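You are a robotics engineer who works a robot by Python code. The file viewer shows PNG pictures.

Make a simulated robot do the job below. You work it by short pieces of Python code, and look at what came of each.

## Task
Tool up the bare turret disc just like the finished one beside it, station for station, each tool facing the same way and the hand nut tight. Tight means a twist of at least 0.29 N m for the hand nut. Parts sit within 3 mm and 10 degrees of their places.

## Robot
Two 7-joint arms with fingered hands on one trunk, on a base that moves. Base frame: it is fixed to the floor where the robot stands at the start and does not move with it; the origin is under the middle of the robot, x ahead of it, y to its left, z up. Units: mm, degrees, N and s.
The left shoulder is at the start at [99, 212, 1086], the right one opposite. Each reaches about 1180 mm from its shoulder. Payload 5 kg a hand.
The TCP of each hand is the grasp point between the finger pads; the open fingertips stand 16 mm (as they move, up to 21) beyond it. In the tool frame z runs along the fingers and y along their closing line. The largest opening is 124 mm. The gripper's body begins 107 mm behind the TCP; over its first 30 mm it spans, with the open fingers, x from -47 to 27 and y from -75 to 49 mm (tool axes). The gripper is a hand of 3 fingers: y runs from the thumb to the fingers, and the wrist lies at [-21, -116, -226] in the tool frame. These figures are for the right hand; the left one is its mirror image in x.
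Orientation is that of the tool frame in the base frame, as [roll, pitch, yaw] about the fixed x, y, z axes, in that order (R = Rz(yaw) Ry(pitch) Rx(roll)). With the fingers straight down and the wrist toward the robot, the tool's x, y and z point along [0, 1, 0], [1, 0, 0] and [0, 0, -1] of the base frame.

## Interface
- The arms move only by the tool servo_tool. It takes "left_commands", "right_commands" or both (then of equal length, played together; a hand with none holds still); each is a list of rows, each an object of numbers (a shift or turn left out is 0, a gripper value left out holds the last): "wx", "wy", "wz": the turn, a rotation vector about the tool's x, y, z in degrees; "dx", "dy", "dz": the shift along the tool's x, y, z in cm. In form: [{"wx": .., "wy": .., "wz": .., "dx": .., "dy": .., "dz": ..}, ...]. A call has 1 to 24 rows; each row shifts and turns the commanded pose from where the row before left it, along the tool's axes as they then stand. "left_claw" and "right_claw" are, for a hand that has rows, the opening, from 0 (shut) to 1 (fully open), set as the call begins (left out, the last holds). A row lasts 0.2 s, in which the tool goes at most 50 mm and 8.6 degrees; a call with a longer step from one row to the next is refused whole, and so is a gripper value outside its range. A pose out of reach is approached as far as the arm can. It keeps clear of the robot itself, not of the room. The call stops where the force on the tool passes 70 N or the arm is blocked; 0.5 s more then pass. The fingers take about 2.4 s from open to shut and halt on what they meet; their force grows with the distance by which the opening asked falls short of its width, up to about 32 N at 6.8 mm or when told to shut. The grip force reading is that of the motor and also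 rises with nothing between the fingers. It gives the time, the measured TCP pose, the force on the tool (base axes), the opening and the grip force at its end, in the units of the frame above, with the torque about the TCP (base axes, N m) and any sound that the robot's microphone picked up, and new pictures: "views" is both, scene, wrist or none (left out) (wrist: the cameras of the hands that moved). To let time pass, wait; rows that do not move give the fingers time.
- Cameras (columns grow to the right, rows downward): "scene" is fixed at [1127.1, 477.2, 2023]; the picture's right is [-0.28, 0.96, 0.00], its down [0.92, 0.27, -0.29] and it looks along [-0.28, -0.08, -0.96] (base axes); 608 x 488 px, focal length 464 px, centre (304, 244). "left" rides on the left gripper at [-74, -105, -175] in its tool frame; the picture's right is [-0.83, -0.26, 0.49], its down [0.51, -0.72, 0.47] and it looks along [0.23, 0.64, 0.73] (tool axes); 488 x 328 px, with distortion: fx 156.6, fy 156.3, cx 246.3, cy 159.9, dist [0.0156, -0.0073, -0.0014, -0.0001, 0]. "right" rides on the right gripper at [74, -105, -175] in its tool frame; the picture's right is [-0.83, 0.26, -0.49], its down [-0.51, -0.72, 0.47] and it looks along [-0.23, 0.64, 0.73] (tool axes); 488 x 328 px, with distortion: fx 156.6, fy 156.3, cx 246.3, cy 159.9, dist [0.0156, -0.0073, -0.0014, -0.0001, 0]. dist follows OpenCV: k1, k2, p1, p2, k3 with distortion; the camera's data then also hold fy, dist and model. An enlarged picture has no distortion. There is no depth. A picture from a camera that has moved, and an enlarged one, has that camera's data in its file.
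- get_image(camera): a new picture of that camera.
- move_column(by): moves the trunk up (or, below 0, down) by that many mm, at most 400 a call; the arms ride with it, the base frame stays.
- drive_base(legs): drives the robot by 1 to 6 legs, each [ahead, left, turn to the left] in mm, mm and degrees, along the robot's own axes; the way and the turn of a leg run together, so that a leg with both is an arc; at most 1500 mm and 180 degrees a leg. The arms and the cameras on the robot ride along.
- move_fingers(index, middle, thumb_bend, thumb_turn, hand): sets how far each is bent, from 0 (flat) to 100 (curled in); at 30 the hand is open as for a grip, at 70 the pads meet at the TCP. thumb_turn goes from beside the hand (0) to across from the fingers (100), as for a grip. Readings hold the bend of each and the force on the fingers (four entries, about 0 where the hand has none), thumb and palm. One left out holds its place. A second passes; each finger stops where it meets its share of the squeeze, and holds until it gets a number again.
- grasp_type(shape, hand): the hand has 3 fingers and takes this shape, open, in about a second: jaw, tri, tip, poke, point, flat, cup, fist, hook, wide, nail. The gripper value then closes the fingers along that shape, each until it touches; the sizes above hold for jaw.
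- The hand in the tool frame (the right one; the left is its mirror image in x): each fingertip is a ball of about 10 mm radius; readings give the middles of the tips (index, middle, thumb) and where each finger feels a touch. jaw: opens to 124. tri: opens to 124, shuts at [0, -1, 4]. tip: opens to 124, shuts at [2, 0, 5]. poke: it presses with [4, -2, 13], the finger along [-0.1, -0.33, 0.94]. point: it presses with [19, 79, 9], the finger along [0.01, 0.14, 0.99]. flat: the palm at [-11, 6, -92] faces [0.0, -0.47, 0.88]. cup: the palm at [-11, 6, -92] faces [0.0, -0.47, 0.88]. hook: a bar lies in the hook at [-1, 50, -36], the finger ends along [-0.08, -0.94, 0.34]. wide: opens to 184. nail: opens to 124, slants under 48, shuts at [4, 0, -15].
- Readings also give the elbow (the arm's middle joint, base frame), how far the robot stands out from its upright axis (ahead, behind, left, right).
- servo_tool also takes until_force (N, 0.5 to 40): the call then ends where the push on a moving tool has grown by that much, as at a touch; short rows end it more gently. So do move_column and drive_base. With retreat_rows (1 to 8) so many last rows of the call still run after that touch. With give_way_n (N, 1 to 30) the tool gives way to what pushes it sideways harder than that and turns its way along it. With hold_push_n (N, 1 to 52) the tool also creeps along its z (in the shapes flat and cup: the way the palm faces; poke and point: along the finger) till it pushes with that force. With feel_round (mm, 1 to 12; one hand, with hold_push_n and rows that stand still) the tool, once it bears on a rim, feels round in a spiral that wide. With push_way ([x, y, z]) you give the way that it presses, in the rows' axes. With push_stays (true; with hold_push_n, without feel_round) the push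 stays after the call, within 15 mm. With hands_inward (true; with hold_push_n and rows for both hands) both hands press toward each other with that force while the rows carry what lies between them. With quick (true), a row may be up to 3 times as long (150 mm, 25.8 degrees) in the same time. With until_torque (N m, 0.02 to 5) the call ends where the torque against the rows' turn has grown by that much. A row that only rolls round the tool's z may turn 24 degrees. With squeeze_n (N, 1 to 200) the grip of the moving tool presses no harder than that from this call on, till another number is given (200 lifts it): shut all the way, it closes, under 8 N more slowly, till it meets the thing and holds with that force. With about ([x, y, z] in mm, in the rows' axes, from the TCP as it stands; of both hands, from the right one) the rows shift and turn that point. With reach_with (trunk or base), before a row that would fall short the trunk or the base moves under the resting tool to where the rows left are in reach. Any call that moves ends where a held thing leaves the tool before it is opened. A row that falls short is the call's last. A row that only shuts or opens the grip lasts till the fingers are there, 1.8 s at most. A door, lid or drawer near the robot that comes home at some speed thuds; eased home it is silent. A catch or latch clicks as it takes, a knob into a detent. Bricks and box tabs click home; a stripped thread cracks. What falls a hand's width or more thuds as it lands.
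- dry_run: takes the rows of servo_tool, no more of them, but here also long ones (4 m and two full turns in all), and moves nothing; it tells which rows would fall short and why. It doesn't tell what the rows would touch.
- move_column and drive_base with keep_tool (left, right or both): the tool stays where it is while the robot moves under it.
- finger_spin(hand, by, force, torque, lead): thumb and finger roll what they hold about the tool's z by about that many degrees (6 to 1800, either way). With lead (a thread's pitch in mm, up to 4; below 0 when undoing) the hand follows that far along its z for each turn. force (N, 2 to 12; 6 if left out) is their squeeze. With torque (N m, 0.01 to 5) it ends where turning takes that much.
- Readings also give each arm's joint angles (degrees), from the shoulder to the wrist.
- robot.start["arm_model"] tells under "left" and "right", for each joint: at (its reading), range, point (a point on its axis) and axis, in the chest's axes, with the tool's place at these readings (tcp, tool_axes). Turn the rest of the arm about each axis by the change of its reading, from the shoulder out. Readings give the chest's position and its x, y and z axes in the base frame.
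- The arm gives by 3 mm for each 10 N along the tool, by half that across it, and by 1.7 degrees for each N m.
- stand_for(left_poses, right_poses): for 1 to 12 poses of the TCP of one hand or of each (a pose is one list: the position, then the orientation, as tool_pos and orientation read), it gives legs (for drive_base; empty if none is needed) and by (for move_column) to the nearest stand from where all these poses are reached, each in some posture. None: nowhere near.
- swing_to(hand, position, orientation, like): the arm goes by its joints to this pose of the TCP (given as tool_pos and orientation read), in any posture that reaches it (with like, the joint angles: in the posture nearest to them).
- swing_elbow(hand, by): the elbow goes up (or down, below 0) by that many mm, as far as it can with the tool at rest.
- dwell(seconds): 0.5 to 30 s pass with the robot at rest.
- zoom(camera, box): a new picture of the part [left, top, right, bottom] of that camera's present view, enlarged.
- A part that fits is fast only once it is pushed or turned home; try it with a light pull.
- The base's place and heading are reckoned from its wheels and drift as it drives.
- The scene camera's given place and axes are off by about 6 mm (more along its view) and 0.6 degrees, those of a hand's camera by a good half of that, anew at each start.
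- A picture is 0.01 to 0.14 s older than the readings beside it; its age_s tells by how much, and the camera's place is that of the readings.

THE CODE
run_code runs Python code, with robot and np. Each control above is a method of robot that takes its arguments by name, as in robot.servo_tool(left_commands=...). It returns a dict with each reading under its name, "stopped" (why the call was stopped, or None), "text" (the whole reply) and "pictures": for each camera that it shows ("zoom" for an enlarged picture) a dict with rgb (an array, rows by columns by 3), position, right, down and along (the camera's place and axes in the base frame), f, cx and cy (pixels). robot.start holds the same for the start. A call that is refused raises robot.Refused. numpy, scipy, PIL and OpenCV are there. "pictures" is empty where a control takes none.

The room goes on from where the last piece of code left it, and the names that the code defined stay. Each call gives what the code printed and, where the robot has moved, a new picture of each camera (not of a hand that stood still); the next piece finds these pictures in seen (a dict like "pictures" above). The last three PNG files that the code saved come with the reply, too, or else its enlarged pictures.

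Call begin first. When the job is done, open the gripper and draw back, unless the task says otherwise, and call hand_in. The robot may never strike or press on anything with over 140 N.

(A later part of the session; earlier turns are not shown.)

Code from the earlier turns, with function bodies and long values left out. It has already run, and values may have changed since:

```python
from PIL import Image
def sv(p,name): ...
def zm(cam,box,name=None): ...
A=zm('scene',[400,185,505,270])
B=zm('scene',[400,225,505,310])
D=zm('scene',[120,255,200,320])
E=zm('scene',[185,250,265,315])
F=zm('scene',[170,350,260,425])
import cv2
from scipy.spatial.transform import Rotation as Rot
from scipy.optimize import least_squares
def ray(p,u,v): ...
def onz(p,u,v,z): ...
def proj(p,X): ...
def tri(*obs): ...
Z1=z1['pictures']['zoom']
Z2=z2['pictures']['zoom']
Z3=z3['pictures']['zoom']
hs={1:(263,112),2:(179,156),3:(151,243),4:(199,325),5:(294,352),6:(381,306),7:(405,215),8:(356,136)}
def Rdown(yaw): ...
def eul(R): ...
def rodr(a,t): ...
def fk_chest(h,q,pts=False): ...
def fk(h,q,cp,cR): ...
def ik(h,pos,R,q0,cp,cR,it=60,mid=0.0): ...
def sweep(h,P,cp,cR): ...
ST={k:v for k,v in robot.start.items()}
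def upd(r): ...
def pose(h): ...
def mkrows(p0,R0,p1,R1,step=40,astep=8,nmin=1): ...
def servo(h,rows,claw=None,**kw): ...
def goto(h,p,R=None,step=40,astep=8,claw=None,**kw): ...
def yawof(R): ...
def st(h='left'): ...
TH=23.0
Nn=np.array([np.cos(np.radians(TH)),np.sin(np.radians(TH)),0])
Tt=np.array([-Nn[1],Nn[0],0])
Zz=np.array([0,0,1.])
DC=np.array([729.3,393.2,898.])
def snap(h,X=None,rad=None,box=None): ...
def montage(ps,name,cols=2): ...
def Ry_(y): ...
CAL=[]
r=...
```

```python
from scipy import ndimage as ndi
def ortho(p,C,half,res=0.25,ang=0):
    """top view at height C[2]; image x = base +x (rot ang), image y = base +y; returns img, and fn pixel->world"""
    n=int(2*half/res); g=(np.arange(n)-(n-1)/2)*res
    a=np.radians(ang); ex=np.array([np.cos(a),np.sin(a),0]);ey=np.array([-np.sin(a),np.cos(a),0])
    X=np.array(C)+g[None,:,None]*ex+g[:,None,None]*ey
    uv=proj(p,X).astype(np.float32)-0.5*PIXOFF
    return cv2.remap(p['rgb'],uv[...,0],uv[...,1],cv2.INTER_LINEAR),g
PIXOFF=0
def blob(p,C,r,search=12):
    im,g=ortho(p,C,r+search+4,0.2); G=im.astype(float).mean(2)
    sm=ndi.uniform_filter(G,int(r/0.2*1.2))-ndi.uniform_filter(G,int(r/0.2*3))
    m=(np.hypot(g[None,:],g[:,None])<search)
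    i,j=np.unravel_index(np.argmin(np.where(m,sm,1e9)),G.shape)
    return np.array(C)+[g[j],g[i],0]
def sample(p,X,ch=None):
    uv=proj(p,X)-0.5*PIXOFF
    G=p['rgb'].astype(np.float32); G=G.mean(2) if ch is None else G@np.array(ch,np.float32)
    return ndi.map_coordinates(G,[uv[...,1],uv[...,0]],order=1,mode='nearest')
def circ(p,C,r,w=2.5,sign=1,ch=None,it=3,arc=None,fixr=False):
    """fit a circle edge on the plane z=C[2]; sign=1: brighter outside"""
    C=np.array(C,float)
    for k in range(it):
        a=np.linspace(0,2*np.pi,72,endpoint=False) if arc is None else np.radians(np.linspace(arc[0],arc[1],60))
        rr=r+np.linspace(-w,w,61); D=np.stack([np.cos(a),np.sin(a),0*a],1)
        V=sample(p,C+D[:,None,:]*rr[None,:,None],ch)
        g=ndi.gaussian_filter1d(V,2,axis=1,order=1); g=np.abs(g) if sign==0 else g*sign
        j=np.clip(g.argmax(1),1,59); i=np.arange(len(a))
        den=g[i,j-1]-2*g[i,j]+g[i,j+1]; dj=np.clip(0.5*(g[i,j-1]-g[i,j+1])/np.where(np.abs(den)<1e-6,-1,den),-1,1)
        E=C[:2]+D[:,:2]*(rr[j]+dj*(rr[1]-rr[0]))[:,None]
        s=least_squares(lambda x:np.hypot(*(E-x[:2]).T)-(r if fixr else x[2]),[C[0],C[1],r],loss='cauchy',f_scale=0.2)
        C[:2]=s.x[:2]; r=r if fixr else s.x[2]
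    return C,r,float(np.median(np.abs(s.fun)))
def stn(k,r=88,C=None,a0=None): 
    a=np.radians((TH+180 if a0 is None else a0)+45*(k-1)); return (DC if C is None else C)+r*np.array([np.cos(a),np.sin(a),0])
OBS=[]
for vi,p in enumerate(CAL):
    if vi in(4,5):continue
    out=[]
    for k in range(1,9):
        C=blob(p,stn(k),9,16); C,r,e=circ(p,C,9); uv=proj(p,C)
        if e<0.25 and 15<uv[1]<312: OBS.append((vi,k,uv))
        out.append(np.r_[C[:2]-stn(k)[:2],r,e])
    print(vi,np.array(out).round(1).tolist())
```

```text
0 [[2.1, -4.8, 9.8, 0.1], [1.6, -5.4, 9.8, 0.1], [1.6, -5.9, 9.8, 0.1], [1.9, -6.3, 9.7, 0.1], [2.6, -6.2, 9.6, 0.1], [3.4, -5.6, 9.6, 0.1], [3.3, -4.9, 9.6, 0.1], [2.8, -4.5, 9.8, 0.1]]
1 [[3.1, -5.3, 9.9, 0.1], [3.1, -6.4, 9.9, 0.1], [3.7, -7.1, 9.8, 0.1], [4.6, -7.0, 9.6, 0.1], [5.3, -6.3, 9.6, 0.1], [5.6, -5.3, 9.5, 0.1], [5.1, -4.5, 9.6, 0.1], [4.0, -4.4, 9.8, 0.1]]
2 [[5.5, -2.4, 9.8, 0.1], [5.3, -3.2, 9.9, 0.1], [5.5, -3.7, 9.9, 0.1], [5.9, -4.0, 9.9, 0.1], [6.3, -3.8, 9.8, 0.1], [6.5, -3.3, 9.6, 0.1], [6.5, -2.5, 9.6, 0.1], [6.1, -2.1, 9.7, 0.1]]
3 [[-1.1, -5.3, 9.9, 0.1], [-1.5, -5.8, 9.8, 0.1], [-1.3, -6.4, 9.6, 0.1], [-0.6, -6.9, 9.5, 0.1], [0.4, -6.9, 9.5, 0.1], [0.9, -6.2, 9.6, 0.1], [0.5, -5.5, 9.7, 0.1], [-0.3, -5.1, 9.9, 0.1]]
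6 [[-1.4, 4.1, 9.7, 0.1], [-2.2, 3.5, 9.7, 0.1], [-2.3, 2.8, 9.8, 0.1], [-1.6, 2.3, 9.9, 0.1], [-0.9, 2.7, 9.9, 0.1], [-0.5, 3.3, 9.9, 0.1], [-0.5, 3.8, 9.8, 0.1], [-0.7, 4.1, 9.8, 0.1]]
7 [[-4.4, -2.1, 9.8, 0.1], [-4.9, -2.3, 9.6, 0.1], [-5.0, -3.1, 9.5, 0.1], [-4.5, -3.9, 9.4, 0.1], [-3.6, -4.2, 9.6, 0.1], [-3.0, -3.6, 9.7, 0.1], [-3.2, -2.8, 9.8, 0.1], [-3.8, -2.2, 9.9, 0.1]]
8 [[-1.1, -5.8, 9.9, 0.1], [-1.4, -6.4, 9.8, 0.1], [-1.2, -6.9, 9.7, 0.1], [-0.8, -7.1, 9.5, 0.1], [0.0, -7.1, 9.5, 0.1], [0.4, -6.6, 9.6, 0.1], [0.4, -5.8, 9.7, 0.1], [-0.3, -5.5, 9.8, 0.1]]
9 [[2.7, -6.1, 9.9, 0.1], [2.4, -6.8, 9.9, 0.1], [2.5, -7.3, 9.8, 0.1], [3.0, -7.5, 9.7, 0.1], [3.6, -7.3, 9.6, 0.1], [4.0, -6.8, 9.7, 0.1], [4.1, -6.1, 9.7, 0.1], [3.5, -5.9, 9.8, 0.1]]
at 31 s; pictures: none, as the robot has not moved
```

```python
# check the reported camera pose is a fixed transform of the tool pose
for p in CAL[:3]:
    t,R=p['tool']; print(R.T@(p['position']-t),(R.T@np.array([p['right'],p['down'],p['along']]).T).round(4).ravel().tolist())
def corr(p,x):
    q=dict(p); Rc=np.array([p['right'],p['down'],p['along']]).T
    q['position']=np.array(p['position'])+Rc@x[:3]
    Rn=Rc@Rot.from_rotvec(np.radians(x[3:6])).as_matrix()
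    q['right'],q['down'],q['along']=Rn.T
    return q
def resid(x):
    out=[]
    for vi,k,uv in OBS:
        q=corr(CAL[vi],x[:6]); X=stn(k,x[9],x[6:9],x[10])
        d=np.linalg.norm(X-q['position'])
        out+=list((proj(q,X)-uv)*d/q['f'])
    return np.array(out)
s=least_squares(resid,np.r_[np.zeros(6),DC,88,TH+180]); print(s.x, np.sqrt(np.mean(s.fun**2)))
print(np.sqrt(np.diag(np.linalg.inv(s.jac.T@s.jac)))*np.sqrt(np.mean(s.fun**2)))
print(s.fun.reshape(-1,8,2).mean(1) if len(OBS)%8==0 else len(OBS))
```

```text
[ -72.59 -106.73 -174.31] [-0.8308, 0.5059, 0.2322, -0.2612, -0.7226, 0.64, 0.4916, 0.471, 0.7325]
[ -72.32 -105.94 -174.85] [-0.8305, 0.5068, 0.2313, -0.2623, -0.7221, 0.6401, 0.4914, 0.4709, 0.7326]
[ -72.37 -106.34 -174.26] [-0.8298, 0.506, 0.2351, -0.2592, -0.7227, 0.6407, 0.494, 0.4707, 0.731]
[ -2.73   6.61  -1.28   0.43  -0.45  -0.58 730.34 391.84 898.13  88.53 202.8 ] 0.4895493818764229
[0.65 0.59 0.59 0.08 0.07 0.13 0.06 0.06 0.42 0.24 0.13]
[[ 0.79 -0.76]
 [-0.23  0.56]
 [-0.17 -0.08]
 [ 0.47 -0.08]
 [-0.06 -0.  ]
 [-0.23  0.33]
 [-0.36 -0.49]
 [-0.22  0.59]]
at 31 s; pictures: none, as the robot has not moved
```

```python
s1=s
Rc0=np.array([[-0.8305,0.5068,0.2313],[-0.2623,-0.7221,0.6401],[0.4914,0.4709,0.7326]]);u,_,vt=np.linalg.svd(Rc0);Rc0=u@vt;pc0=np.array([-72.4,-106.3,-174.5])
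def fromtool(p):
    q=dict(p);t,R=p['tool'];q['position']=t+R@pc0;q['right'],q['down'],q['along']=(R@Rc0).T;return q
def resid2(x):
    out=[]
    for vi,k,uv in OBS:
        q=corr(fromtool(CAL[vi]),x[:6]); X=stn(k,x[9],x[6:9],x[10])
        d=np.linalg.norm(X-q['position'])
        out+=list((proj(q,X)-uv)*d/q['f'])
    return np.array(out)
s2=least_squares(resid2,s1.x); print(s2.x, np.sqrt(np.mean(s2.fun**2)));print(s2.fun.reshape(-1,8,2).mean(1))
for vi in sorted(set(o[0] for o in OBS)):
    q0=corr(CAL[vi],s1.x[:6]);x=s1.x
    f=lambda y:np.concatenate([proj(corr(q0,y),stn(k,x[9],x[6:9],x[10]))-uv for v,k,uv in OBS if v==vi])
    t=least_squares(f,np.zeros(6));print(vi,t.x,np.sqrt(np.mean(t.fun**2)).round(2))
for i in range(4):
    r=upd(robot.dwell(seconds=0.5)); w=robot.get_image(camera='left')['pictures']['left']; print(r['left_tool_pos'],r['left_orientation'],w['position'],w['along'].tolist())
```

```text
[ -4.08   0.63  -0.67   0.29  -0.12   0.43 732.21 391.57 899.87  88.4  201.96] 0.5859137359725316
[[ 0.78 -1.22]
 [ 0.07  0.06]
 [-0.33  0.29]
 [ 0.55  0.05]
 [-0.31 -0.17]
 [-0.08  0.69]
 [-0.76  0.34]
 [ 0.18  0.01]]
0 [-0.93 -2.03  0.46 -0.22  0.24  0.05] 0.05
1 [ 0.46 -0.48  1.46 -0.26  0.05  0.05] 0.06
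2 [-1.19 -1.38  1.14 -0.19  0.26  0.14] 0.06
3 [-1.07 -1.83  0.99 -0.36  0.28  0.01] 0.05
6 [-1.07 -0.76  0.09 -0.12  0.15  0.03] 0.05
7 [-1.36 -1.02 -0.95 -0.16  0.05  0.  ] 0.03
8 [ 0.05 -2.76 -0.23 -0.27 -0.06  0.2 ] 0.06
9 [-0.12 -1.77 -0.3  -0.28 -0.03  0.21] 0.06
[710.2, 517.7, 1060.4] [-154.7, 0.1, 112.7] [ 718.1  441.6 1262.9] [0.1569, 0.316, -0.9357]
[710.2, 517.7, 1060.4] [-154.7, 0.1, 112.7] [ 718.1  441.6 1262.9] [0.1569, 0.3159, -0.9357]
[710.2, 517.7, 1060.5] [-154.7, 0.1, 112.7] [ 718.1  441.7 1262.9] [0.1569, 0.316, -0.9357]
[710.2, 517.7, 1060.4] [-154.7, 0.1, 112.7] [ 718.1  441.7 1262.9] [0.1569, 0.316, -0.9357]
at 33 s; pictures: scene
```

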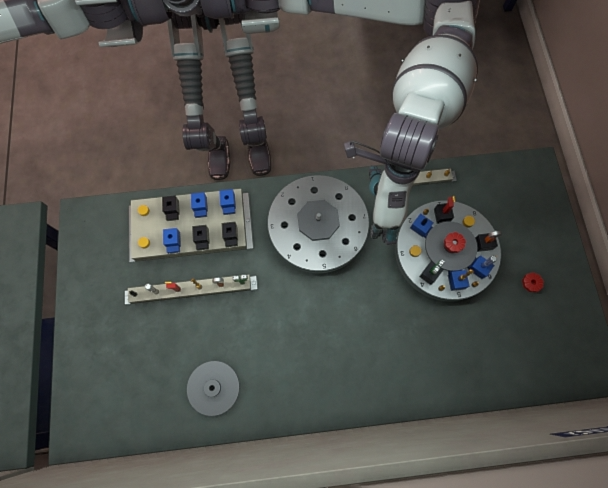

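```python
def camT(p): return np.array(p['position'],float),np.array([p['right'],p['down'],p['along']]).T
for p in CAL:
    t,R=p['tool'];c,Rc=camT(p); print(R.T@(c-t),np.degrees(Rot.from_matrix(Rc0.T@R.T@Rc).as_rotvec()))
# PnP relative to a unit disc model
def setcam(p,c,Rc):
    q=dict(p);q['position']=c;q['right'],q['down'],q['along']=Rc.T;return q
PN={}
for vi in sorted(set(o[0] for o in OBS)):
    q0=corr(CAL[vi],s1.x[:6])
    f=lambda y:np.concatenate([proj(corr(q0,y),stn(k,88,DC,203))-uv for v,k,uv in OBS if v==vi])
    t=least_squares(f,np.zeros(6));PN[vi]=camT(corr(q0,t.x))
def he(x,src,fixs=None):
    out=[]
    for vi,(c,Rc) in PN.items():
        p=CAL[vi] if src=='cam' else fromtool(CAL[vi])
        c1,R1=camT(corr(p,x[:6]))
        Rd=Rot.from_rotvec(np.radians(x[9:12])).as_matrix()
        c2=x[6:9]+(x[12] if fixs is None else fixs)*Rd@(c-DC);R2=Rd@Rc
        out+=list((c1-c2)/0.4)+list(np.degrees(Rot.from_matrix(R1@R2.T).as_rotvec())/0.1)
    return np.array(out)
for src in('cam','tool'):
    s=least_squares(he,np.r_[np.zeros(6),DC,0,0,0,1],args=(src,));print(src,s.x,s.x[12]*88,np.sqrt(np.mean(s.fun**2)));print(s.fun.reshape(-1,6)*[.4,.4,.4,.1,.1,.1])
```

```text
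[ -72.59 -106.73 -174.31] [-0.03 -0.04 -0.05]
[ -72.32 -105.94 -174.85] [-0. -0. -0.]
[ -72.37 -106.34 -174.26] [-0.04 -0.23 -0.04]
[ -73.96 -107.93 -175.14] [ 0.16 -0.1   0.15]
[ -75.1  -106.96 -174.33] [ 0.06 -0.02 -0.01]
[ -75.76 -104.14 -173.56] [ 0.05 -0.12  0.02]
[ -74.78 -103.38 -173.94] [ 0.06 -0.11  0.07]
[ -74.39 -107.06 -173.44] [0.15 0.   0.13]
[ -71.93 -107.74 -173.86] [ 0.09  0.04 -0.05]
[ -73.61 -106.4  -173.43] [ 0.01 -0.1  -0.11]
cam [ -0.03   5.36   2.16  -0.14  -0.65  -1.07 730.26 391.96 899.45   0.02  -0.02   0.54   0.99] 87.0694932950097 0.9643330969157146
[[-0.58  0.24 -0.27  0.06 -0.01  0.03]
 [ 0.86  0.03  1.04 -0.1  -0.   -0.08]
 [ 0.09 -0.62 -0.11  0.05  0.02  0.11]
 [-0.52  0.43 -0.37 -0.01 -0.18 -0.05]
 [-0.34  0.2  -0.41 -0.01 -0.07  0.02]
 [ 0.32 -0.74 -0.23  0.07  0.09 -0.07]
 [-0.26  0.78  0.16 -0.09  0.04  0.01]
 [ 0.43 -0.33  0.2   0.06  0.05  0.02]]
tool [  0.28   4.49   1.56  -0.05  -0.72  -1.01 732.03 391.55 898.45   0.05  -0.06   0.49   1.  ] 87.59928388474256 0.987386669258898
[[-0.58  0.28 -0.26  0.11 -0.02 -0.04]
 [-0.08 -0.47  0.8  -0.04 -0.03 -0.08]
 [ 0.09  0.2   0.19 -0.01 -0.02 -0.04]
 [ 0.2   0.35 -1.1  -0.07 -0.06  0.09]
 [ 0.53  0.62 -0.06 -0.02 -0.01  0.05]
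 [ 0.06 -1.23  0.19  0.04  0.1   0.1 ]
 [ 0.05 -0.46 -0.22 -0.    0.03  0.  ]
 [-0.27  0.71  0.47  0.02  0.08 -0.12]]
at 33 s; pictures: none, as the robot has not moved
```

```python
def he2(x):
    out=[]
    for vi,(c,Rc) in PN.items():
        Rd=Rot.from_rotvec(np.radians([0,0,x[9]])).as_matrix()
        c2=x[6:9]+x[10]*Rd@(c-DC);R2=Rd@Rc
        c1,R1=camT(corr(fromtool(CAL[vi]),x[:6]))
        out+=list((c1-c2)/0.4)+list(np.degrees(Rot.from_matrix(R1@R2.T).as_rotvec())/0.08)
        c1,R1=camT(corr(CAL[vi],x[11:17]));c1=c1+x[17:20]
        out+=list((c1-c2)/0.4)+list(np.degrees(Rot.from_matrix(R1@R2.T).as_rotvec())/0.08)
    return np.array(out)
s=least_squares(he2,np.r_[np.zeros(6),DC,0,1,np.zeros(9)]);HE=s.x.copy();print(HE,HE[10]*88,np.sqrt(np.mean(s.fun**2)))
print(np.sqrt(np.diag(np.linalg.inv(s.jac.T@s.jac))).round(3).tolist())
def fix(p):
    if p.get('cam')=='scene': return corr(p,SC)
    c1,R1=camT(corr(fromtool(p),HE[:6]));c2,R2=camT(corr(p,HE[11:17]));c2=c2+HE[17:20]
    u,_,vt=np.linalg.svd(R1+R2);return setcam(p,(c1+c2)/2,u@vt)
print('cam in tool',pc0+Rc0@HE[:3])
RC=np.array([708.,725.,898.])
REF=[]
for y,off,z in [(0,(20,120),1070),(-60,(20,120),1070),(-110,(20,120),1090)]:
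    R=Ry_(y); P=RC+R[:,1]*off[0]+R[:,0]*off[1]; P[2]=z
    p0,R0=pose('left')
    d=robot.dry_run(left_commands=mkrows(p0,R0,P,R,200,30)); print(d['text'][:100])
    if not d['text'].startswith('every'):continue
    goto('left',P,R); r=upd(robot.dwell(seconds=0.5)); st()
    REF.append(snap('left',RC+[0,0,40],125))
montage(REF,'m.png')
```

```text
[  0.42   4.41   1.87  -0.06  -0.68  -1.01 731.71 391.27 898.87   0.48   0.99  -0.64   5.35   1.34  -0.11  -0.61  -1.02   1.59  -0.59  -0.24] 87.4091096449868 1.0741325936177923
[0.595, 0.428, 0.951, 0.052, 0.048, 0.079, 0.177, 0.175, 0.978, 0.095, 0.003, 0.597, 0.428, 0.951, 0.052, 0.048, 0.079, 0.249, 0.244, 1.324]
cam in tool [ -70.08 -108.4  -170.84]
every row is in reach
left fingertips at the last pose, as now bent (base frame): [[749.0, 861.0, 10
left pos [ 681.9  841.7 1069.4] yaw 23.2 z [-0.002, -0.001, -1.0] F [0.3, -0.7, 0.0] M [0.04, -0.01, 0.03] open 123.9 gf 0.0 q [147.2, 68.4, -92.8, 60.9, 93.1, -71.7, -7.2] elb [223.8, 571.2, 1158.1] t 36.5
left hand would fall short: row 3 (row 3: the arm is stretched; short by 37.0 mm and 18.0 degrees; n
left hand would fall short: row 3, 4 (row 3: the arm is stretched; short by 38.0 mm and 21.0 degrees
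at 36 s; pictures: scene, left, m.png
```

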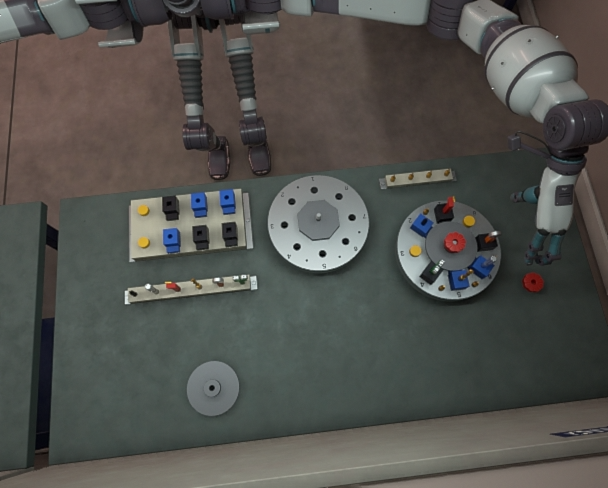

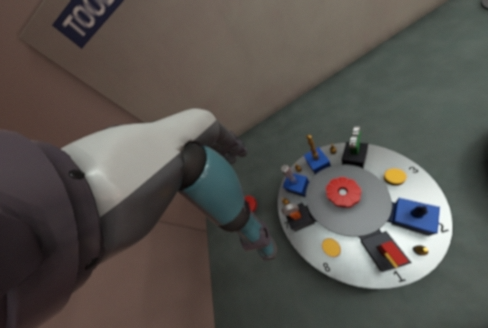

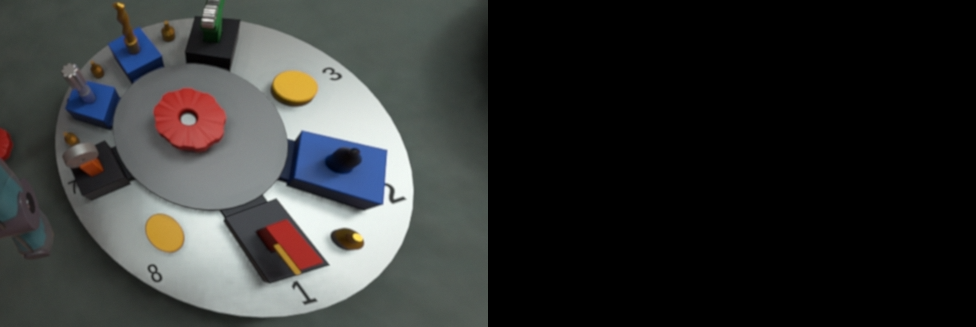

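```python
RC=np.array([700.,728.,898.])
a=[snap('left',stn(k,88,RC,TH+180+4)+[0,0,65],40) for k in (1,4,7,2)]
montage(a,'a.png');REF+=a
R=Ry_(60); P=RC+R[:,1]*(-50)+R[:,0]*110; P[2]=1070
p0,R0=pose('left');d=robot.dry_run(left_commands=mkrows(p0,R0,P,R,200,30)); print(d['text'][:300])
if d['text'].startswith('every'):
    goto('left',P,R);upd(robot.dwell(seconds=0.5));st()
    b=[snap('left',stn(k,88,RC,TH+180+4)+[0,0,65],40) for k in (1,4,7)]+[snap('left',RC+[0,0,40],125)]
    montage(b,'b.png');REF+=b
```

```text
every row is in reach
left fingertips at the last pose, as now bent (base frame): [[600.0, 761.0, 1065.0], [575.0, 765.0, 1064.0], [574.0, 620.0, 1068.0]]
left pos [ 582.   693.6 1069.8] yaw 83.0 z [0.005, -0.004, -1.0] F [-0.9, -0.4, -0.6] M [-0.02, 0.01, 0.02] open 123.9 gf 0.1 q [150.8, 79.6, -91.7, 103.5, 61.9, -103.8, 74.4] elb [134.8, 567.0, 1136.2] t 39.0
at 39 s; pictures: scene, left, a.png, b.png
```

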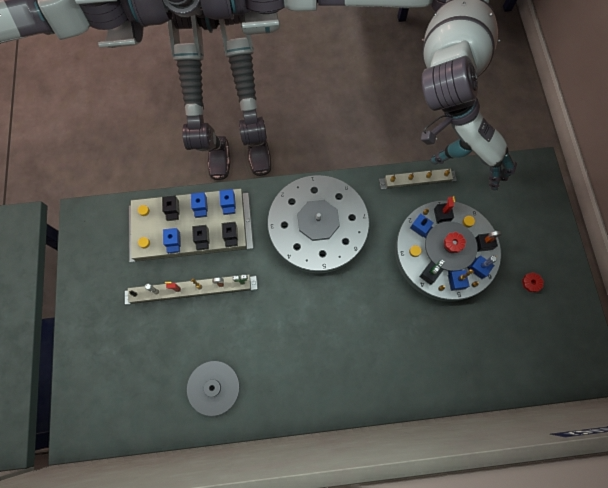

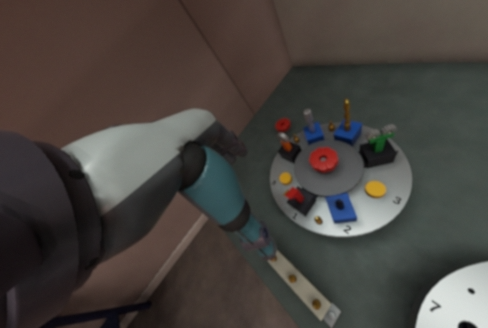

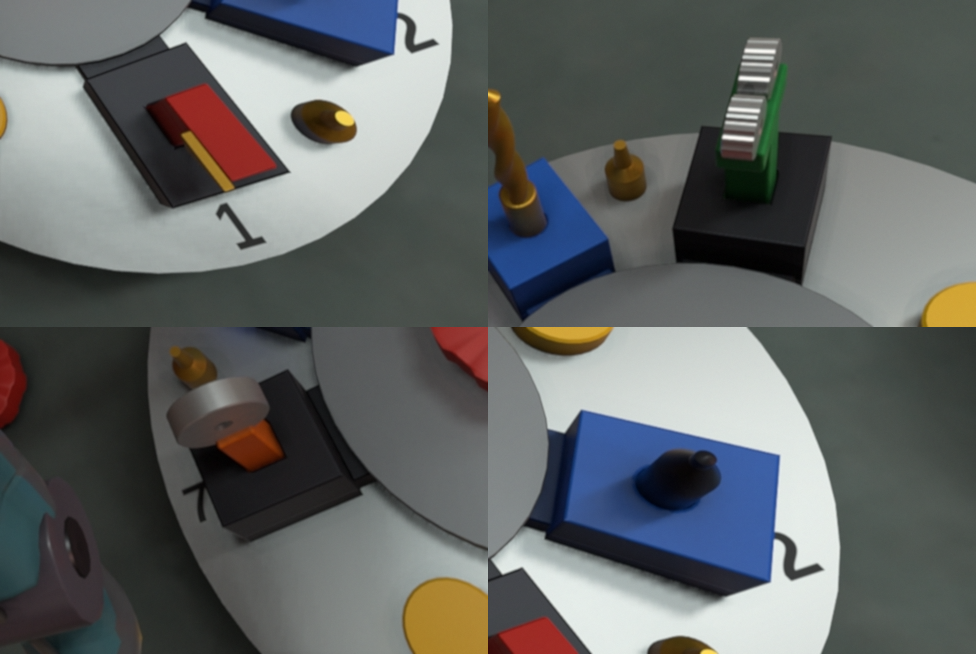

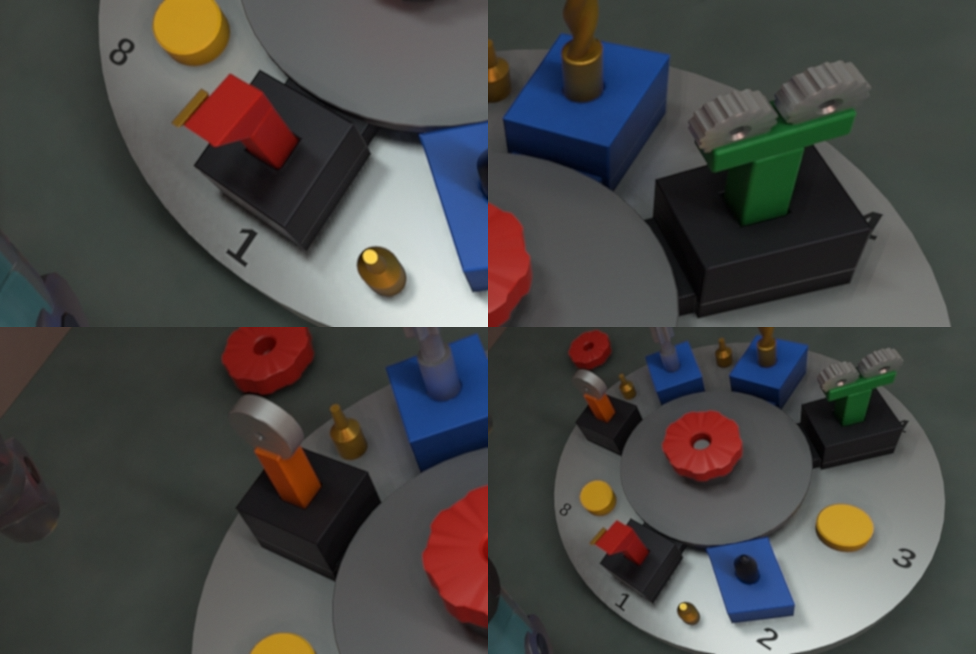

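```python
def view(C,y,off,z,tilt=0):
    R=Ry_(y); P=np.array(C,float)+R[:,1]*off[0]+R[:,0]*off[1]; P[2]=z
    R=R@Rot.from_euler('x',tilt,degrees=True).as_matrix()
    p0,R0=pose('left');d=robot.dry_run(left_commands=mkrows(p0,R0,P,R,200,30))
    if not d['text'].startswith('every'):
        print(d['text'][:400]);return False
    goto('left',P,R);upd(robot.dwell(seconds=0.5));st();return True
NZC=np.array([513.,625,870]);NZV=[]
if view(NZC,20,(40,100),1040):
    NZV.append(snap('left',NZC,90))
    c=[snap('left',stn(k,88,RC,TH+180+4)+[0,0,65],40) for k in (1,4,7)];REF+=c;montage(c,'c.png')
if view(NZC,-50,(40,100),1060): NZV.append(snap('left',NZC,90))
if view(NZC,-20,(60,80),1040): NZV.append(snap('left',NZC,90))
montage(NZV,'m.png')
```

```text
left pos [ 475.5  724.8 1038.9] yaw 43.1 z [-0.001, 0.006, -1.0] F [0.1, -0.6, -1.0] M [0.0, 0.02, 0.01] open 123.9 gf 0.0 q [149.6, 97.8, -88.5, 105.6, 76.4, -81.8, 26.2] elb [-1.4, 527.5, 1080.9] t 41.3
left pos [ 594.2  694.8 1061.5] yaw -27.3 z [-0.002, -0.007, -1.0] F [-0.3, -0.6, -0.2] M [0.01, 0.01, 0.01] open 123.9 gf 0.0 q [142.6, 79.4, -85.3, 78.3, 117.1, -86.4, -46.4] elb [137.4, 567.6, 1124.5] t 44.0
left pos [ 567.7  709.6 1040. ] yaw 3.0 z [0.001, 0.005, -1.0] F [0.0, -1.0, 0.2] M [-0.02, -0.02, 0.03] open 123.9 gf 0.1 q [141.1, 87.8, -84.1, 91.4, 100.6, -75.0, -15.4] elb [73.9, 558.4, 1107.2] t 45.7
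at 46 s; pictures: scene, left, c.png, m.png
```

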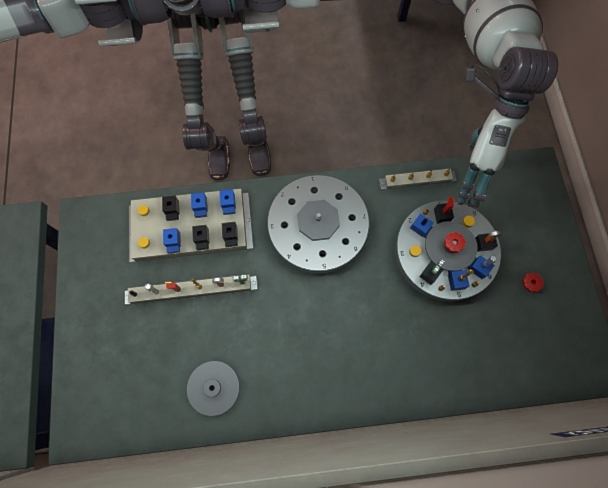

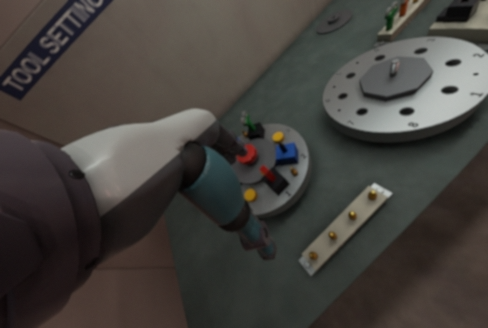

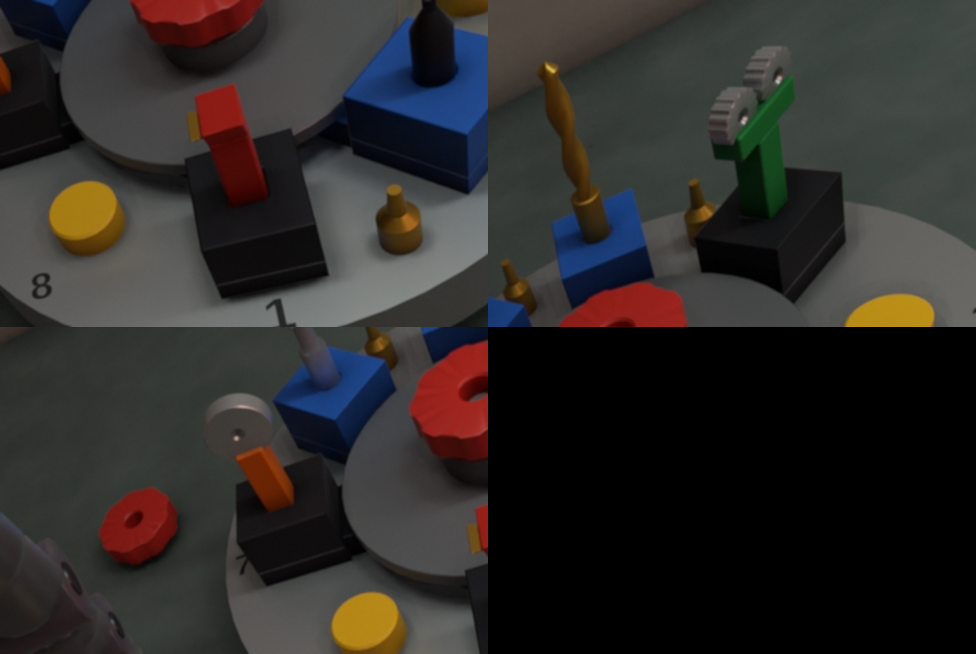

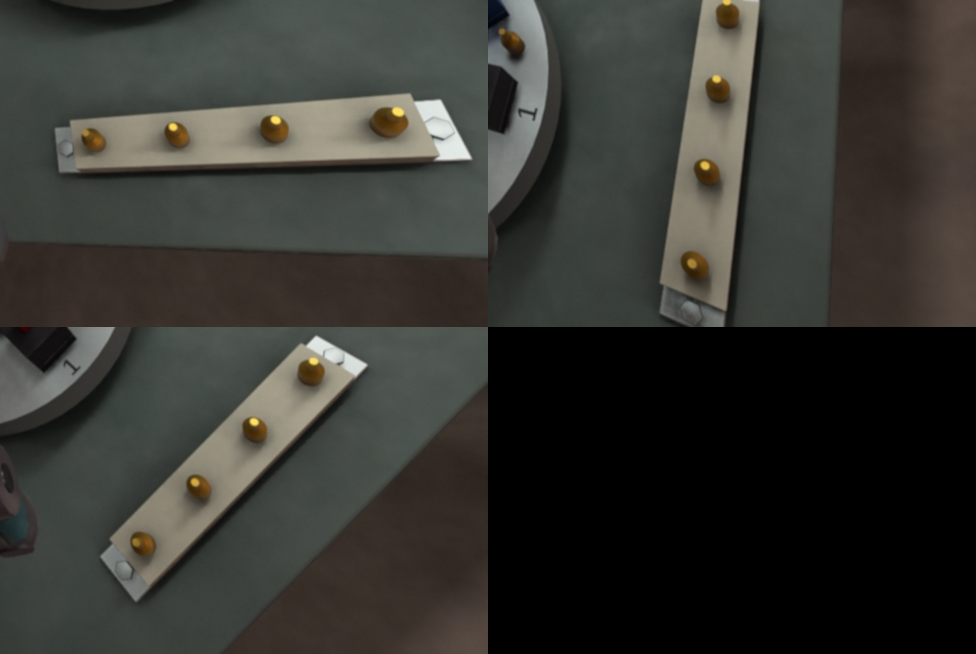

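```python
nz=[[(398,113),(275,121),(174,127),(88,134)],[(727-488,5),(716-488,79),(705-488,166),(692-488,264)],[(314,362-327),(254,422-327),(195,482-327),(137,542-327)]]
NZ=[]
for k in range(4):
    X,e=tri(*[(fix(NZV[v]),*nz[v][k]) for v in range(3) if not(v==1 and k==0)]);print(X,e,X@Nn,X@Tt);NZ.append(X)
print('refnoz',tri((fix(REF[1]),345,118),(fix(REF[5]),370,257),(fix(REF[9]),394,189)))
print('ref holder1 corner',tri((fix(REF[1]),289,172),(fix(REF[5]),299,226),(fix(REF[9]),318,233)))
TRC=np.array([820.,70,901]);TV=[];KV=[]
KC=np.array([975.,135,890])
for y,off,z in [(0,(20,160),1060),(40,(20,130),1060),(-50,(20,130),1060)]:
    if view(TRC,y,off,z):
        TV.append(snap('left',TRC+Tt*40,120));KV.append(snap('left',KC,150))
montage(TV+KV,'m.png',3)
```

```text
[540.87 554.89 903.88] [0.3, 0.3] 714.6833269317251 299.4494446073243
[524.5  597.98 894.05] [0.4, 0.3, 0.7] 716.4503578597696 345.50221689461597
[505.61 642.42 891.85] [0.8, 0.7, 0.6] 716.427185666508 393.7918332093898
[486.41 687.6  886.77] [0.8, 0.7, 0.6] 716.4130464481359 442.8861624718963
refnoz (array([633.72, 651.9 , 927.66]), [1.1, 0.4, 1.4])
ref holder1 corner (array([618.57, 670.47, 923.76]), [2.3, 2.4, 2.3])
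left pos [ 779.   224.2 1060.2] yaw 23.0 z [-0.003, -0.005, -1.0] F [0.4, -0.7, -0.7] M [0.0, -0.01, -0.01] open 123.9 gf 0.0 q [149.1, 48.3, -89.7, 122.2, 77.0, -86.6, 74.7] elb [372.9, 528.0, 1221.3] t 50.0
left pos [ 713.9  145.8 1060.9] yaw 63.2 z [0.003, 0.006, -1.0] F [0.0, -0.4, 0.1] M [0.01, 0.03, 0.0] open 123.9 gf 0.1 q [154.8, 33.4, -91.7, 126.6, 89.2, -112.0, 127.8] elb [456.5, 455.7, 1290.5] t 52.3
left pos [ 893.1  178.3 1058.4] yaw -27.0 z [-0.0, -0.008, -1.0] F [-0.1, 0.6, -0.3] M [-0.02, -0.02, 0.01] open 123.9 gf 0.1 q [138.1, 40.0, -82.3, 100.7, 94.0, -66.9, 14.1] elb [450.7, 503.9, 1172.5] t 56.2
at 56 s; pictures: scene, left, m.png
```

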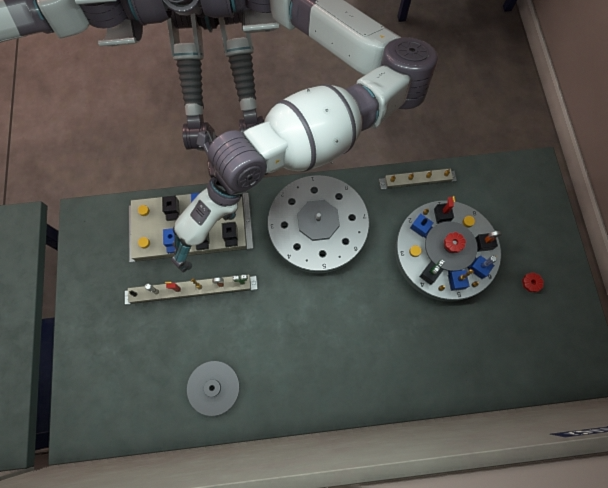

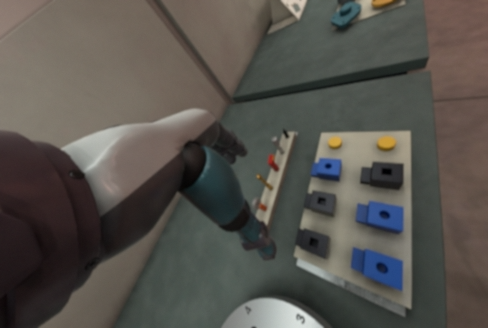

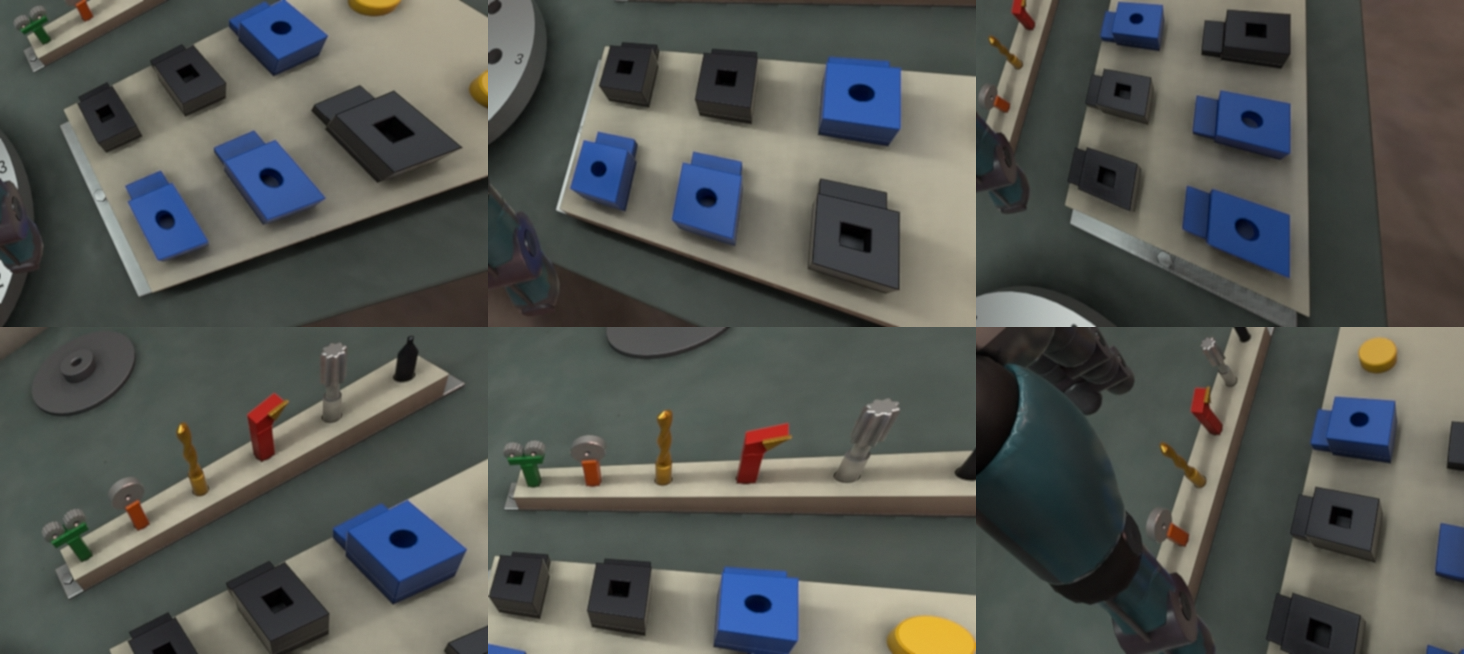

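```python
def rect(p,C,ang,a,b,w=2.5,sign=1,ch=None,it=3,frac=0.7):
    """rectangle half sizes a (along ang), b; sign=1 brighter outside"""
    C=np.array(C,float)
    for k in range(it):
        ex=np.array([np.cos(np.radians(ang)),np.sin(np.radians(ang)),0]);ey=np.array([-ex[1],ex[0],0]);E=[];S=[]
        for si,(n,t,hn,ht) in enumerate([(ex,ey,a,b),(-ex,ey,a,b),(ey,ex,b,a),(-ey,ex,b,a)]):
            tt=np.linspace(-frac,frac,15)*ht; rr=hn+np.linspace(-w,w,61)
            V=sample(p,C+tt[:,None,None]*t+rr[None,:,None]*n,ch)
            g=ndi.gaussian_filter1d(V,2,axis=1,order=1); g=np.abs(g) if sign==0 else g*sign
            j=np.clip(g.argmax(1),1,59); i=np.arange(15)
            den=g[i,j-1]-2*g[i,j]+g[i,j+1]; dj=np.clip(0.5*(g[i,j-1]-g[i,j+1])/np.where(np.abs(den)<1e-6,-1,den),-1,1)
            E.append((C+tt[:,None]*t+(rr[j]+dj*(rr[1]-rr[0]))[:,None]*n)[:,:2])
        def f(x):
            e=np.array([np.cos(np.radians(x[2])),np.sin(np.radians(x[2]))]);g=np.array([-e[1],e[0]])
            return np.r_[(E[0]-x[:2])@e-x[3],-(E[1]-x[:2])@e-x[3],(E[2]-x[:2])@g-x[4],-(E[3]-x[:2])@g-x[4]]
        s=least_squares(f,[C[0],C[1],ang,a,b],loss='cauchy',f_scale=0.2);C[:2]=s.x[:2];ang,a,b=s.x[2:]
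    return C,ang,a,b,float(np.median(np.abs(s.fun)))
for p in (Z1,Z2,Z3,A,B,D,E,F): p['cam']='scene'
SC=np.zeros(6)
ZN=snap('scene',box=[370,140,475,225])
DC=HE[6:9].copy();DA=203+HE[9];DR=88*HE[10]
VIEWS={};OB={}
def addv(name,p): VIEWS[name]=p
def addo(pt,v,uv): OB[(pt,v)]=np.array(uv,float)
for vi,k,uv in OBS: addv('c%d'%vi,CAL[vi]);addo('h%d'%k,'c%d'%vi,uv)
addv('Z2',Z2);addv('Z3',Z3);addv('ZN',ZN)
for k in hs:
    C_,r,e=circ(Z2,onz(Z2,*hs[k],899),9.7);addo('h%d'%k,'Z2',proj(Z2,C_))
HU={'bA':[(165,219),(598-488,169),(1246-976,229),(414,78)],'bB':[(271,178),(706-488,197),(1251-976,119),(314,88)],'bC':[(281,27),(861-488,92),(1136-976,18),(217,213)],
    'kA':[(105,113),(625-488,67),(1106-976,177),(422,191)],'kB':[(188,73),(726-488,78),(1122-976,91),(320,202)],'kC':[(394,129),(855-488,237),(1256-976,31),(213,99)]}
for i,p in enumerate(TV): addv('t%d'%i,p)
for n,us in HU.items():
    for v,u in zip(['t0','t1','t2','Z3'],us):
        q=fix(VIEWS[v]);C_=onz(q,*u,902)
        if n[0]=='b': C_,r,e=circ(q,C_,6,2);info=(r,e)
        else: C_,*info=rect(q,C_,23,6.5,6.5,2)
        print(n,v,C_,np.round(info,2));addo(n,v,proj(q,C_))
Image.fromarray(ZN['rgb']).save('zn.png')
```

```text
bA t0 [739.43 143.76 902.  ] [6.28 0.11]
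bA t1 [740.32 146.22 902.  ] [6.07 0.09]
bA t2 [737.52 142.52 902.  ] [6.34 0.07]
bA Z3 [734.81 151.34 902.  ] [6.3  0.06]
bB t0 [769.46  74.32 902.  ] [6.29 0.08]
bB t1 [770.41  76.61 902.  ] [6.33 0.09]
bB t2 [767.71  73.15 902.  ] [6.34 0.09]
bB Z3 [764.07  82.39 902.  ] [6.27 0.08]
bC t0 [883.2   40.91 902.  ] [6.07 0.12]
bC t1 [884.21  43.14 902.  ] [6.19 0.08]
bC t2 [881.21  39.78 902.  ] [5.95 0.15]
bC Z3 [876.1   48.41 902.  ] [6.29 0.07]
kA t0 [822.57 179.72 902.  ] [23.75  6.44  6.2   0.09]
kA t1 [823.72 182.52 902.  ] [23.21  6.19  6.22  0.16]
kA t2 [820.49 178.62 902.  ] [23.13  6.75  6.58  0.12]
kA Z3 [817.75 186.37 902.  ] [23.9   6.68  6.58  0.17]
kB t0 [852.74 110.4  902.  ] [24.31  6.35  6.3   0.09]
kB t1 [853.8  112.78 902.  ] [22.59  6.25  6.47  0.15]
kB t2 [850.61 109.48 902.  ] [23.4   6.61  6.41  0.15]
kB Z3 [846.98 117.41 902.  ] [21.7   6.57  6.56  0.11]
kC t0 [799.55   4.88 902.  ] [22.85  6.65  6.51  0.05]
kC t1 [800.24   6.96 902.  ] [23.1   6.91  6.73  0.09]
kC t2 [797.93   3.54 902.  ] [24.58  6.4   6.29  0.07]
kC Z3 [793.42  13.45 902.  ] [21.26  6.51  6.33  0.04]
at 56 s; pictures: zn.png
```

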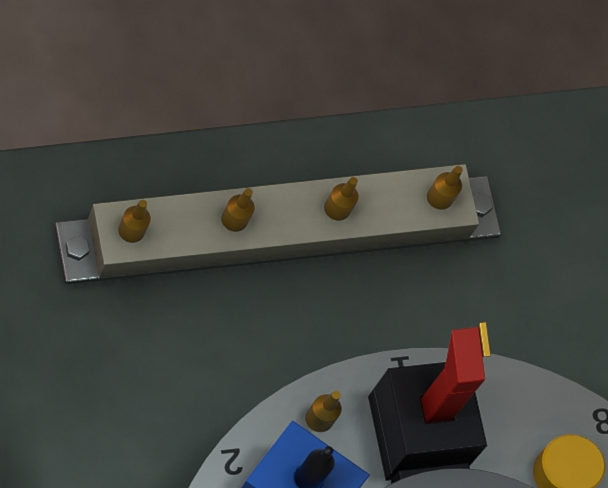

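```python
for v in range(3):
    addv('n%d'%v,NZV[v])
    for k in range(4):
        if not(v==1 and k==0): addo('n%d'%k,'n%d'%v,nz[v][k])
for k,u in enumerate([(142.5,204),(247,192),(352.5,181),(457.5,170)]): addo('n%d'%k,'ZN',u)
def BA(verbose=True):
    global SC,PT,DV
    pts=sorted(set(k[0] for k in OB));hv=[v for v in VIEWS if VIEWS[v]['cam']!='scene']
    X0=np.array([tri(*[(fix(VIEWS[v]),*OB[(p_,v)]) for (p_,v) in OB if p_==p])[0] for p in pts])
    base={v:fix(VIEWS[v]) for v in hv}
    def f(x):
        sc=x[:6];he=x[6:12];dv=x[12:12+6*len(hv)].reshape(-1,6);X=x[12+6*len(hv):].reshape(-1,3)
        cams={v:(corr(VIEWS[v],sc) if v not in hv else corr(base[v],he+dv[hv.index(v)])) for v in VIEWS}
        out=[(proj(cams[v],X[pts.index(p)])-uv)/(0.3 if p[0]=='h' else 0.6) for (p,v),uv in OB.items()]
        return np.r_[np.concatenate(out),sc/[8,8,12,.8,.8,.8],he/[2,2,2,.2,.2,.2],(dv/[.4,.4,.4,.07,.07,.07]).ravel()]
    s=least_squares(f,np.r_[SC,np.zeros(6+6*len(hv)),X0.ravel()],loss='soft_l1',f_scale=2,x_scale='jac')
    x=s.x;SC=x[:6];PT=dict(zip(pts,x[12+6*len(hv):].reshape(-1,3)));DV=dict(zip(hv,x[12:12+6*len(hv)].reshape(-1,6)))
    print('SC',SC,'he',x[6:12],'rms',np.sqrt(np.mean(s.fun**2)))
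    if verbose:
        for v in hv:print(v,DV[v])
        for p in pts:print(p,PT[p],'n,t=%.1f %.1f'%(PT[p]@Nn,PT[p]@Tt))
    return s
s=BA()
```

```text
SC [-0.39 -1.73 -4.23 -0.1  -0.34  0.05] he [-1.68 -0.14 -1.07  0.25  0.17  0.44] rms 0.4154221255937876
c0 [ 0.2  -0.4  -0.13  0.05  0.05 -0.05]
c1 [ 0.27  0.36  0.76 -0.04 -0.03 -0.  ]
c2 [-0.02 -0.02  0.17  0.03 -0.01  0.01]
c3 [ 0.09 -0.07 -0.26  0.01  0.05  0.  ]
c6 [ 0.01 -0.25  0.03  0.04  0.01 -0.01]
c7 [-0.22  0.18 -0.38 -0.02  0.    0.04]
c8 [-0.18 -0.07 -0.02  0.03 -0.03  0.01]
c9 [ 0.11 -0.1   0.11  0.01  0.   -0.02]
t0 [-0.09 -0.11  0.01  0.02 -0.01 -0.01]
t1 [-0.09  0.42  0.02 -0.08 -0.02  0.03]
t2 [-0.23 -0.06  0.08  0.02 -0.03  0.02]
n0 [ 0.09  0.17 -0.44 -0.03  0.06  0.03]
n1 [ 0.08  0.06  0.06 -0.01  0.01  0.01]
n2 [-0.09 -0.08  0.06  0.   -0.03 -0.02]
bA [738.83 144.81 907.67] n,t=736.7 -155.4
bB [767.97  75.87 907.56] n,t=736.6 -230.2
bC [879.89  41.84 907.7 ] n,t=826.3 -305.3
h1 [650.98 357.3  898.38] n,t=738.8 74.5
h2 [698.9  310.03 898.34] n,t=764.5 12.3
h3 [766.2  310.58 898.52] n,t=826.6 -13.5
h4 [813.41 358.58 898.68] n,t=888.9 12.3
h5 [812.87 425.91 898.85] n,t=914.7 74.4
h6 [764.95 473.09 898.8 ] n,t=889.0 136.6
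h7 [697.69 472.54 898.68] n,t=826.9 162.4
h8 [650.51 424.61 898.53] n,t=764.7 136.7
kA [821.43 179.8  907.32] n,t=826.4 -155.5
kB [850.62 110.84 907.26] n,t=826.3 -230.3
kC [797.09   6.83 907.23] n,t=736.4 -305.2
n0 [545.01 551.42 886.4 ] n,t=717.1 294.6
n1 [525.69 597.43 886.95] n,t=717.3 344.5
n2 [506.32 643.3  887.02] n,t=717.4 394.3
n3 [486.72 689.16 886.31] n,t=717.3 444.2
at 56 s; pictures: none, as the robot has not moved
```

```python
HE2=s.x[6:12].copy()
_fix0=fix
def fix(p):
    if p.get('cam')=='scene': return corr(p,SC)
    return corr(_fix0(p),HE2)
def NT(n,t,z): return n*Nn+t*Tt+z*Zz
def nt(X): return np.array([X@Nn,X@Tt,X[2]])
DC=NT(826.8,74.45,898.6)
for n in ('bA','bB','kB','kC'):
    for v in ('t1','Z3'):
        q=fix(VIEWS[v]);C_,ang,a,b,e=rect(q,PT[n],23,22,17,4,sign=0);print(n,v,nt(C_)-nt(PT[n]),np.round([ang,a,b,e],2))
# zoom pictures for measuring
def grid(p,name,sc=2):
    im=cv2.resize(p['rgb'],None,fx=sc,fy=sc,interpolation=cv2.INTER_CUBIC).copy()
    for u in range(0,p['rgb'].shape[1],50):
        cv2.line(im,(u*sc,0),(u*sc,8),(255,255,0));cv2.putText(im,str(u),(u*sc+2,20),0,0.4,(255,255,0))
    for v in range(0,p['rgb'].shape[0],50):
        cv2.line(im,(0,v*sc),(8,v*sc),(255,255,0));cv2.putText(im,str(v),(10,v*sc+4),0,0.4,(255,255,0))
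    Image.fromarray(im).save(name)
def vert(p,C,ang,hw,z0,z1,res=0.2):
    """picture of the vertical plane through C along direction ang (table frame deg)"""
    e=np.cos(np.radians(ang))*Nn+np.sin(np.radians(ang))*Tt
    g=np.arange(-hw,hw,res);zz=np.arange(z1,z0,-res)
    X=np.array([C[0],C[1],0])+g[None,:,None]*e+zz[:,None,None]*Zz
    uv=proj(p,X).astype(np.float32);im=cv2.remap(p['rgb'],uv[...,0],uv[...,1],cv2.INTER_CUBIC).copy()
    for z in range(int(np.ceil(z0/10)*10),int(z1),10):
        y=int((z1-z)/res);cv2.line(im,(0,y),(10,y),(255,255,0));cv2.putText(im,str(z),(12,y+4),0,0.35,(255,255,0))
    for u in range(-int(hw//10)*10,int(hw),10):
        x=int((u+hw)/res);cv2.line(im,(x,0),(x,20 if u==0 else 8),(255,255,0));cv2.line(im,(x,im.shape[0]),(x,im.shape[0]-(20 if u==0 else 8)),(255,255,0))
    return im
print('drill tip',nt(tri((fix(KV[0]),184,428-327),(fix(KV[1]),666-488,414-327),(fix(E),62,224))[0]))
print('reamer top',nt(tri((fix(KV[0]),335,350-327),(fix(KV[1]),884-488,407-327),(fix(D),212,236))[0]))
print('black top',nt(tri((fix(KV[0]),411,338-327),(fix(D),78,275))[0]))
print('tray corner',nt(tri((fix(TV[0]),64,110),(fix(TV[1]),606-488,46),(fix(Z3),482,246))[0]))
print('stud top',nt(tri((fix(CAL[0]),202,104),(fix(CAL[2]),193,427-327),(fix(Z2),280,207))[0]))
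```

```text
bA t1 [ 0.37 -0.01  0.  ] [23.27 19.98 17.78  0.15]
bA Z3 [-0.27 -0.08  0.  ] [22.98 20.25 17.8   0.12]
bB t1 [0.42 0.23 0.  ] [22.9  19.82 17.73  0.06]
bB Z3 [-0.3  -0.15  0.  ] [23.14 20.23 17.8   0.12]
kB t1 [ 3.23 -0.14  0.  ] [22.79 22.26 17.91  0.06]
kB Z3 [-0.65  0.06  0.  ] [22.69 20.32 18.    0.12]
kC t1 [ 0.59 -0.03  0.  ] [22.96 19.61 18.03  0.02]
kC Z3 [-0.73  0.1   0.  ] [22.94 20.38 18.07  0.14]
drill tip [ 955.43 -246.15  944.38]
reamer top [ 955.99 -356.23  932.2 ]
black top [ 956.04 -410.86  900.02]
tray corner [ 863.02 -119.63  872.39]
stud top [826.56  74.74 942.16]
at 56 s; pictures: none, as the robot has not moved
```

```python
TOOLT=dict(black=-410.9,reamer=-355.9,red=-300.9,drill=-245.9,orange=-190.9,green=-135.9)
TLV={}
R=Ry_(40)
for grp,tc in ((('green','orange','drill'),-190),(('red','reamer','black'),-350)):
    if view(NT(880,tc,0),35,(0,110),1000):
        for n in grp: TLV[n]=snap('left',NT(955.7,TOOLT[n],905),38)
montage([TLV[n] for n in TLV],'a.png',3)
montage([vert(fix(TLV[n]),NT(955.7,TOOLT[n],0),90,28,855,955) for n in TLV],'b.png',6)
```

```text
left pos [ 792.   227.8 1000.2] yaw 57.7 z [-0.001, 0.002, -1.0] F [-0.6, 0.9, -0.4] M [0.03, 0.01, 0.03] open 123.9 gf 0.1 q [147.0, 39.2, -96.0, 119.8, 73.4, -103.4, 110.9] elb [442.4, 493.6, 1225.5] t 59.4
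left pos [854.1  80.1 998.2] yaw 58.0 z [-0.003, 0.002, -1.0] F [-0.8, 0.4, -0.3] M [-0.01, 0.02, 0.03] open 123.9 gf 0.0 q [148.6, 19.3, -96.9, 109.1, 78.9, -104.2, 120.6] elb [555.9, 379.0, 1258.3] t 61.4
at 61 s; pictures: scene, left, a.png, b.png
```

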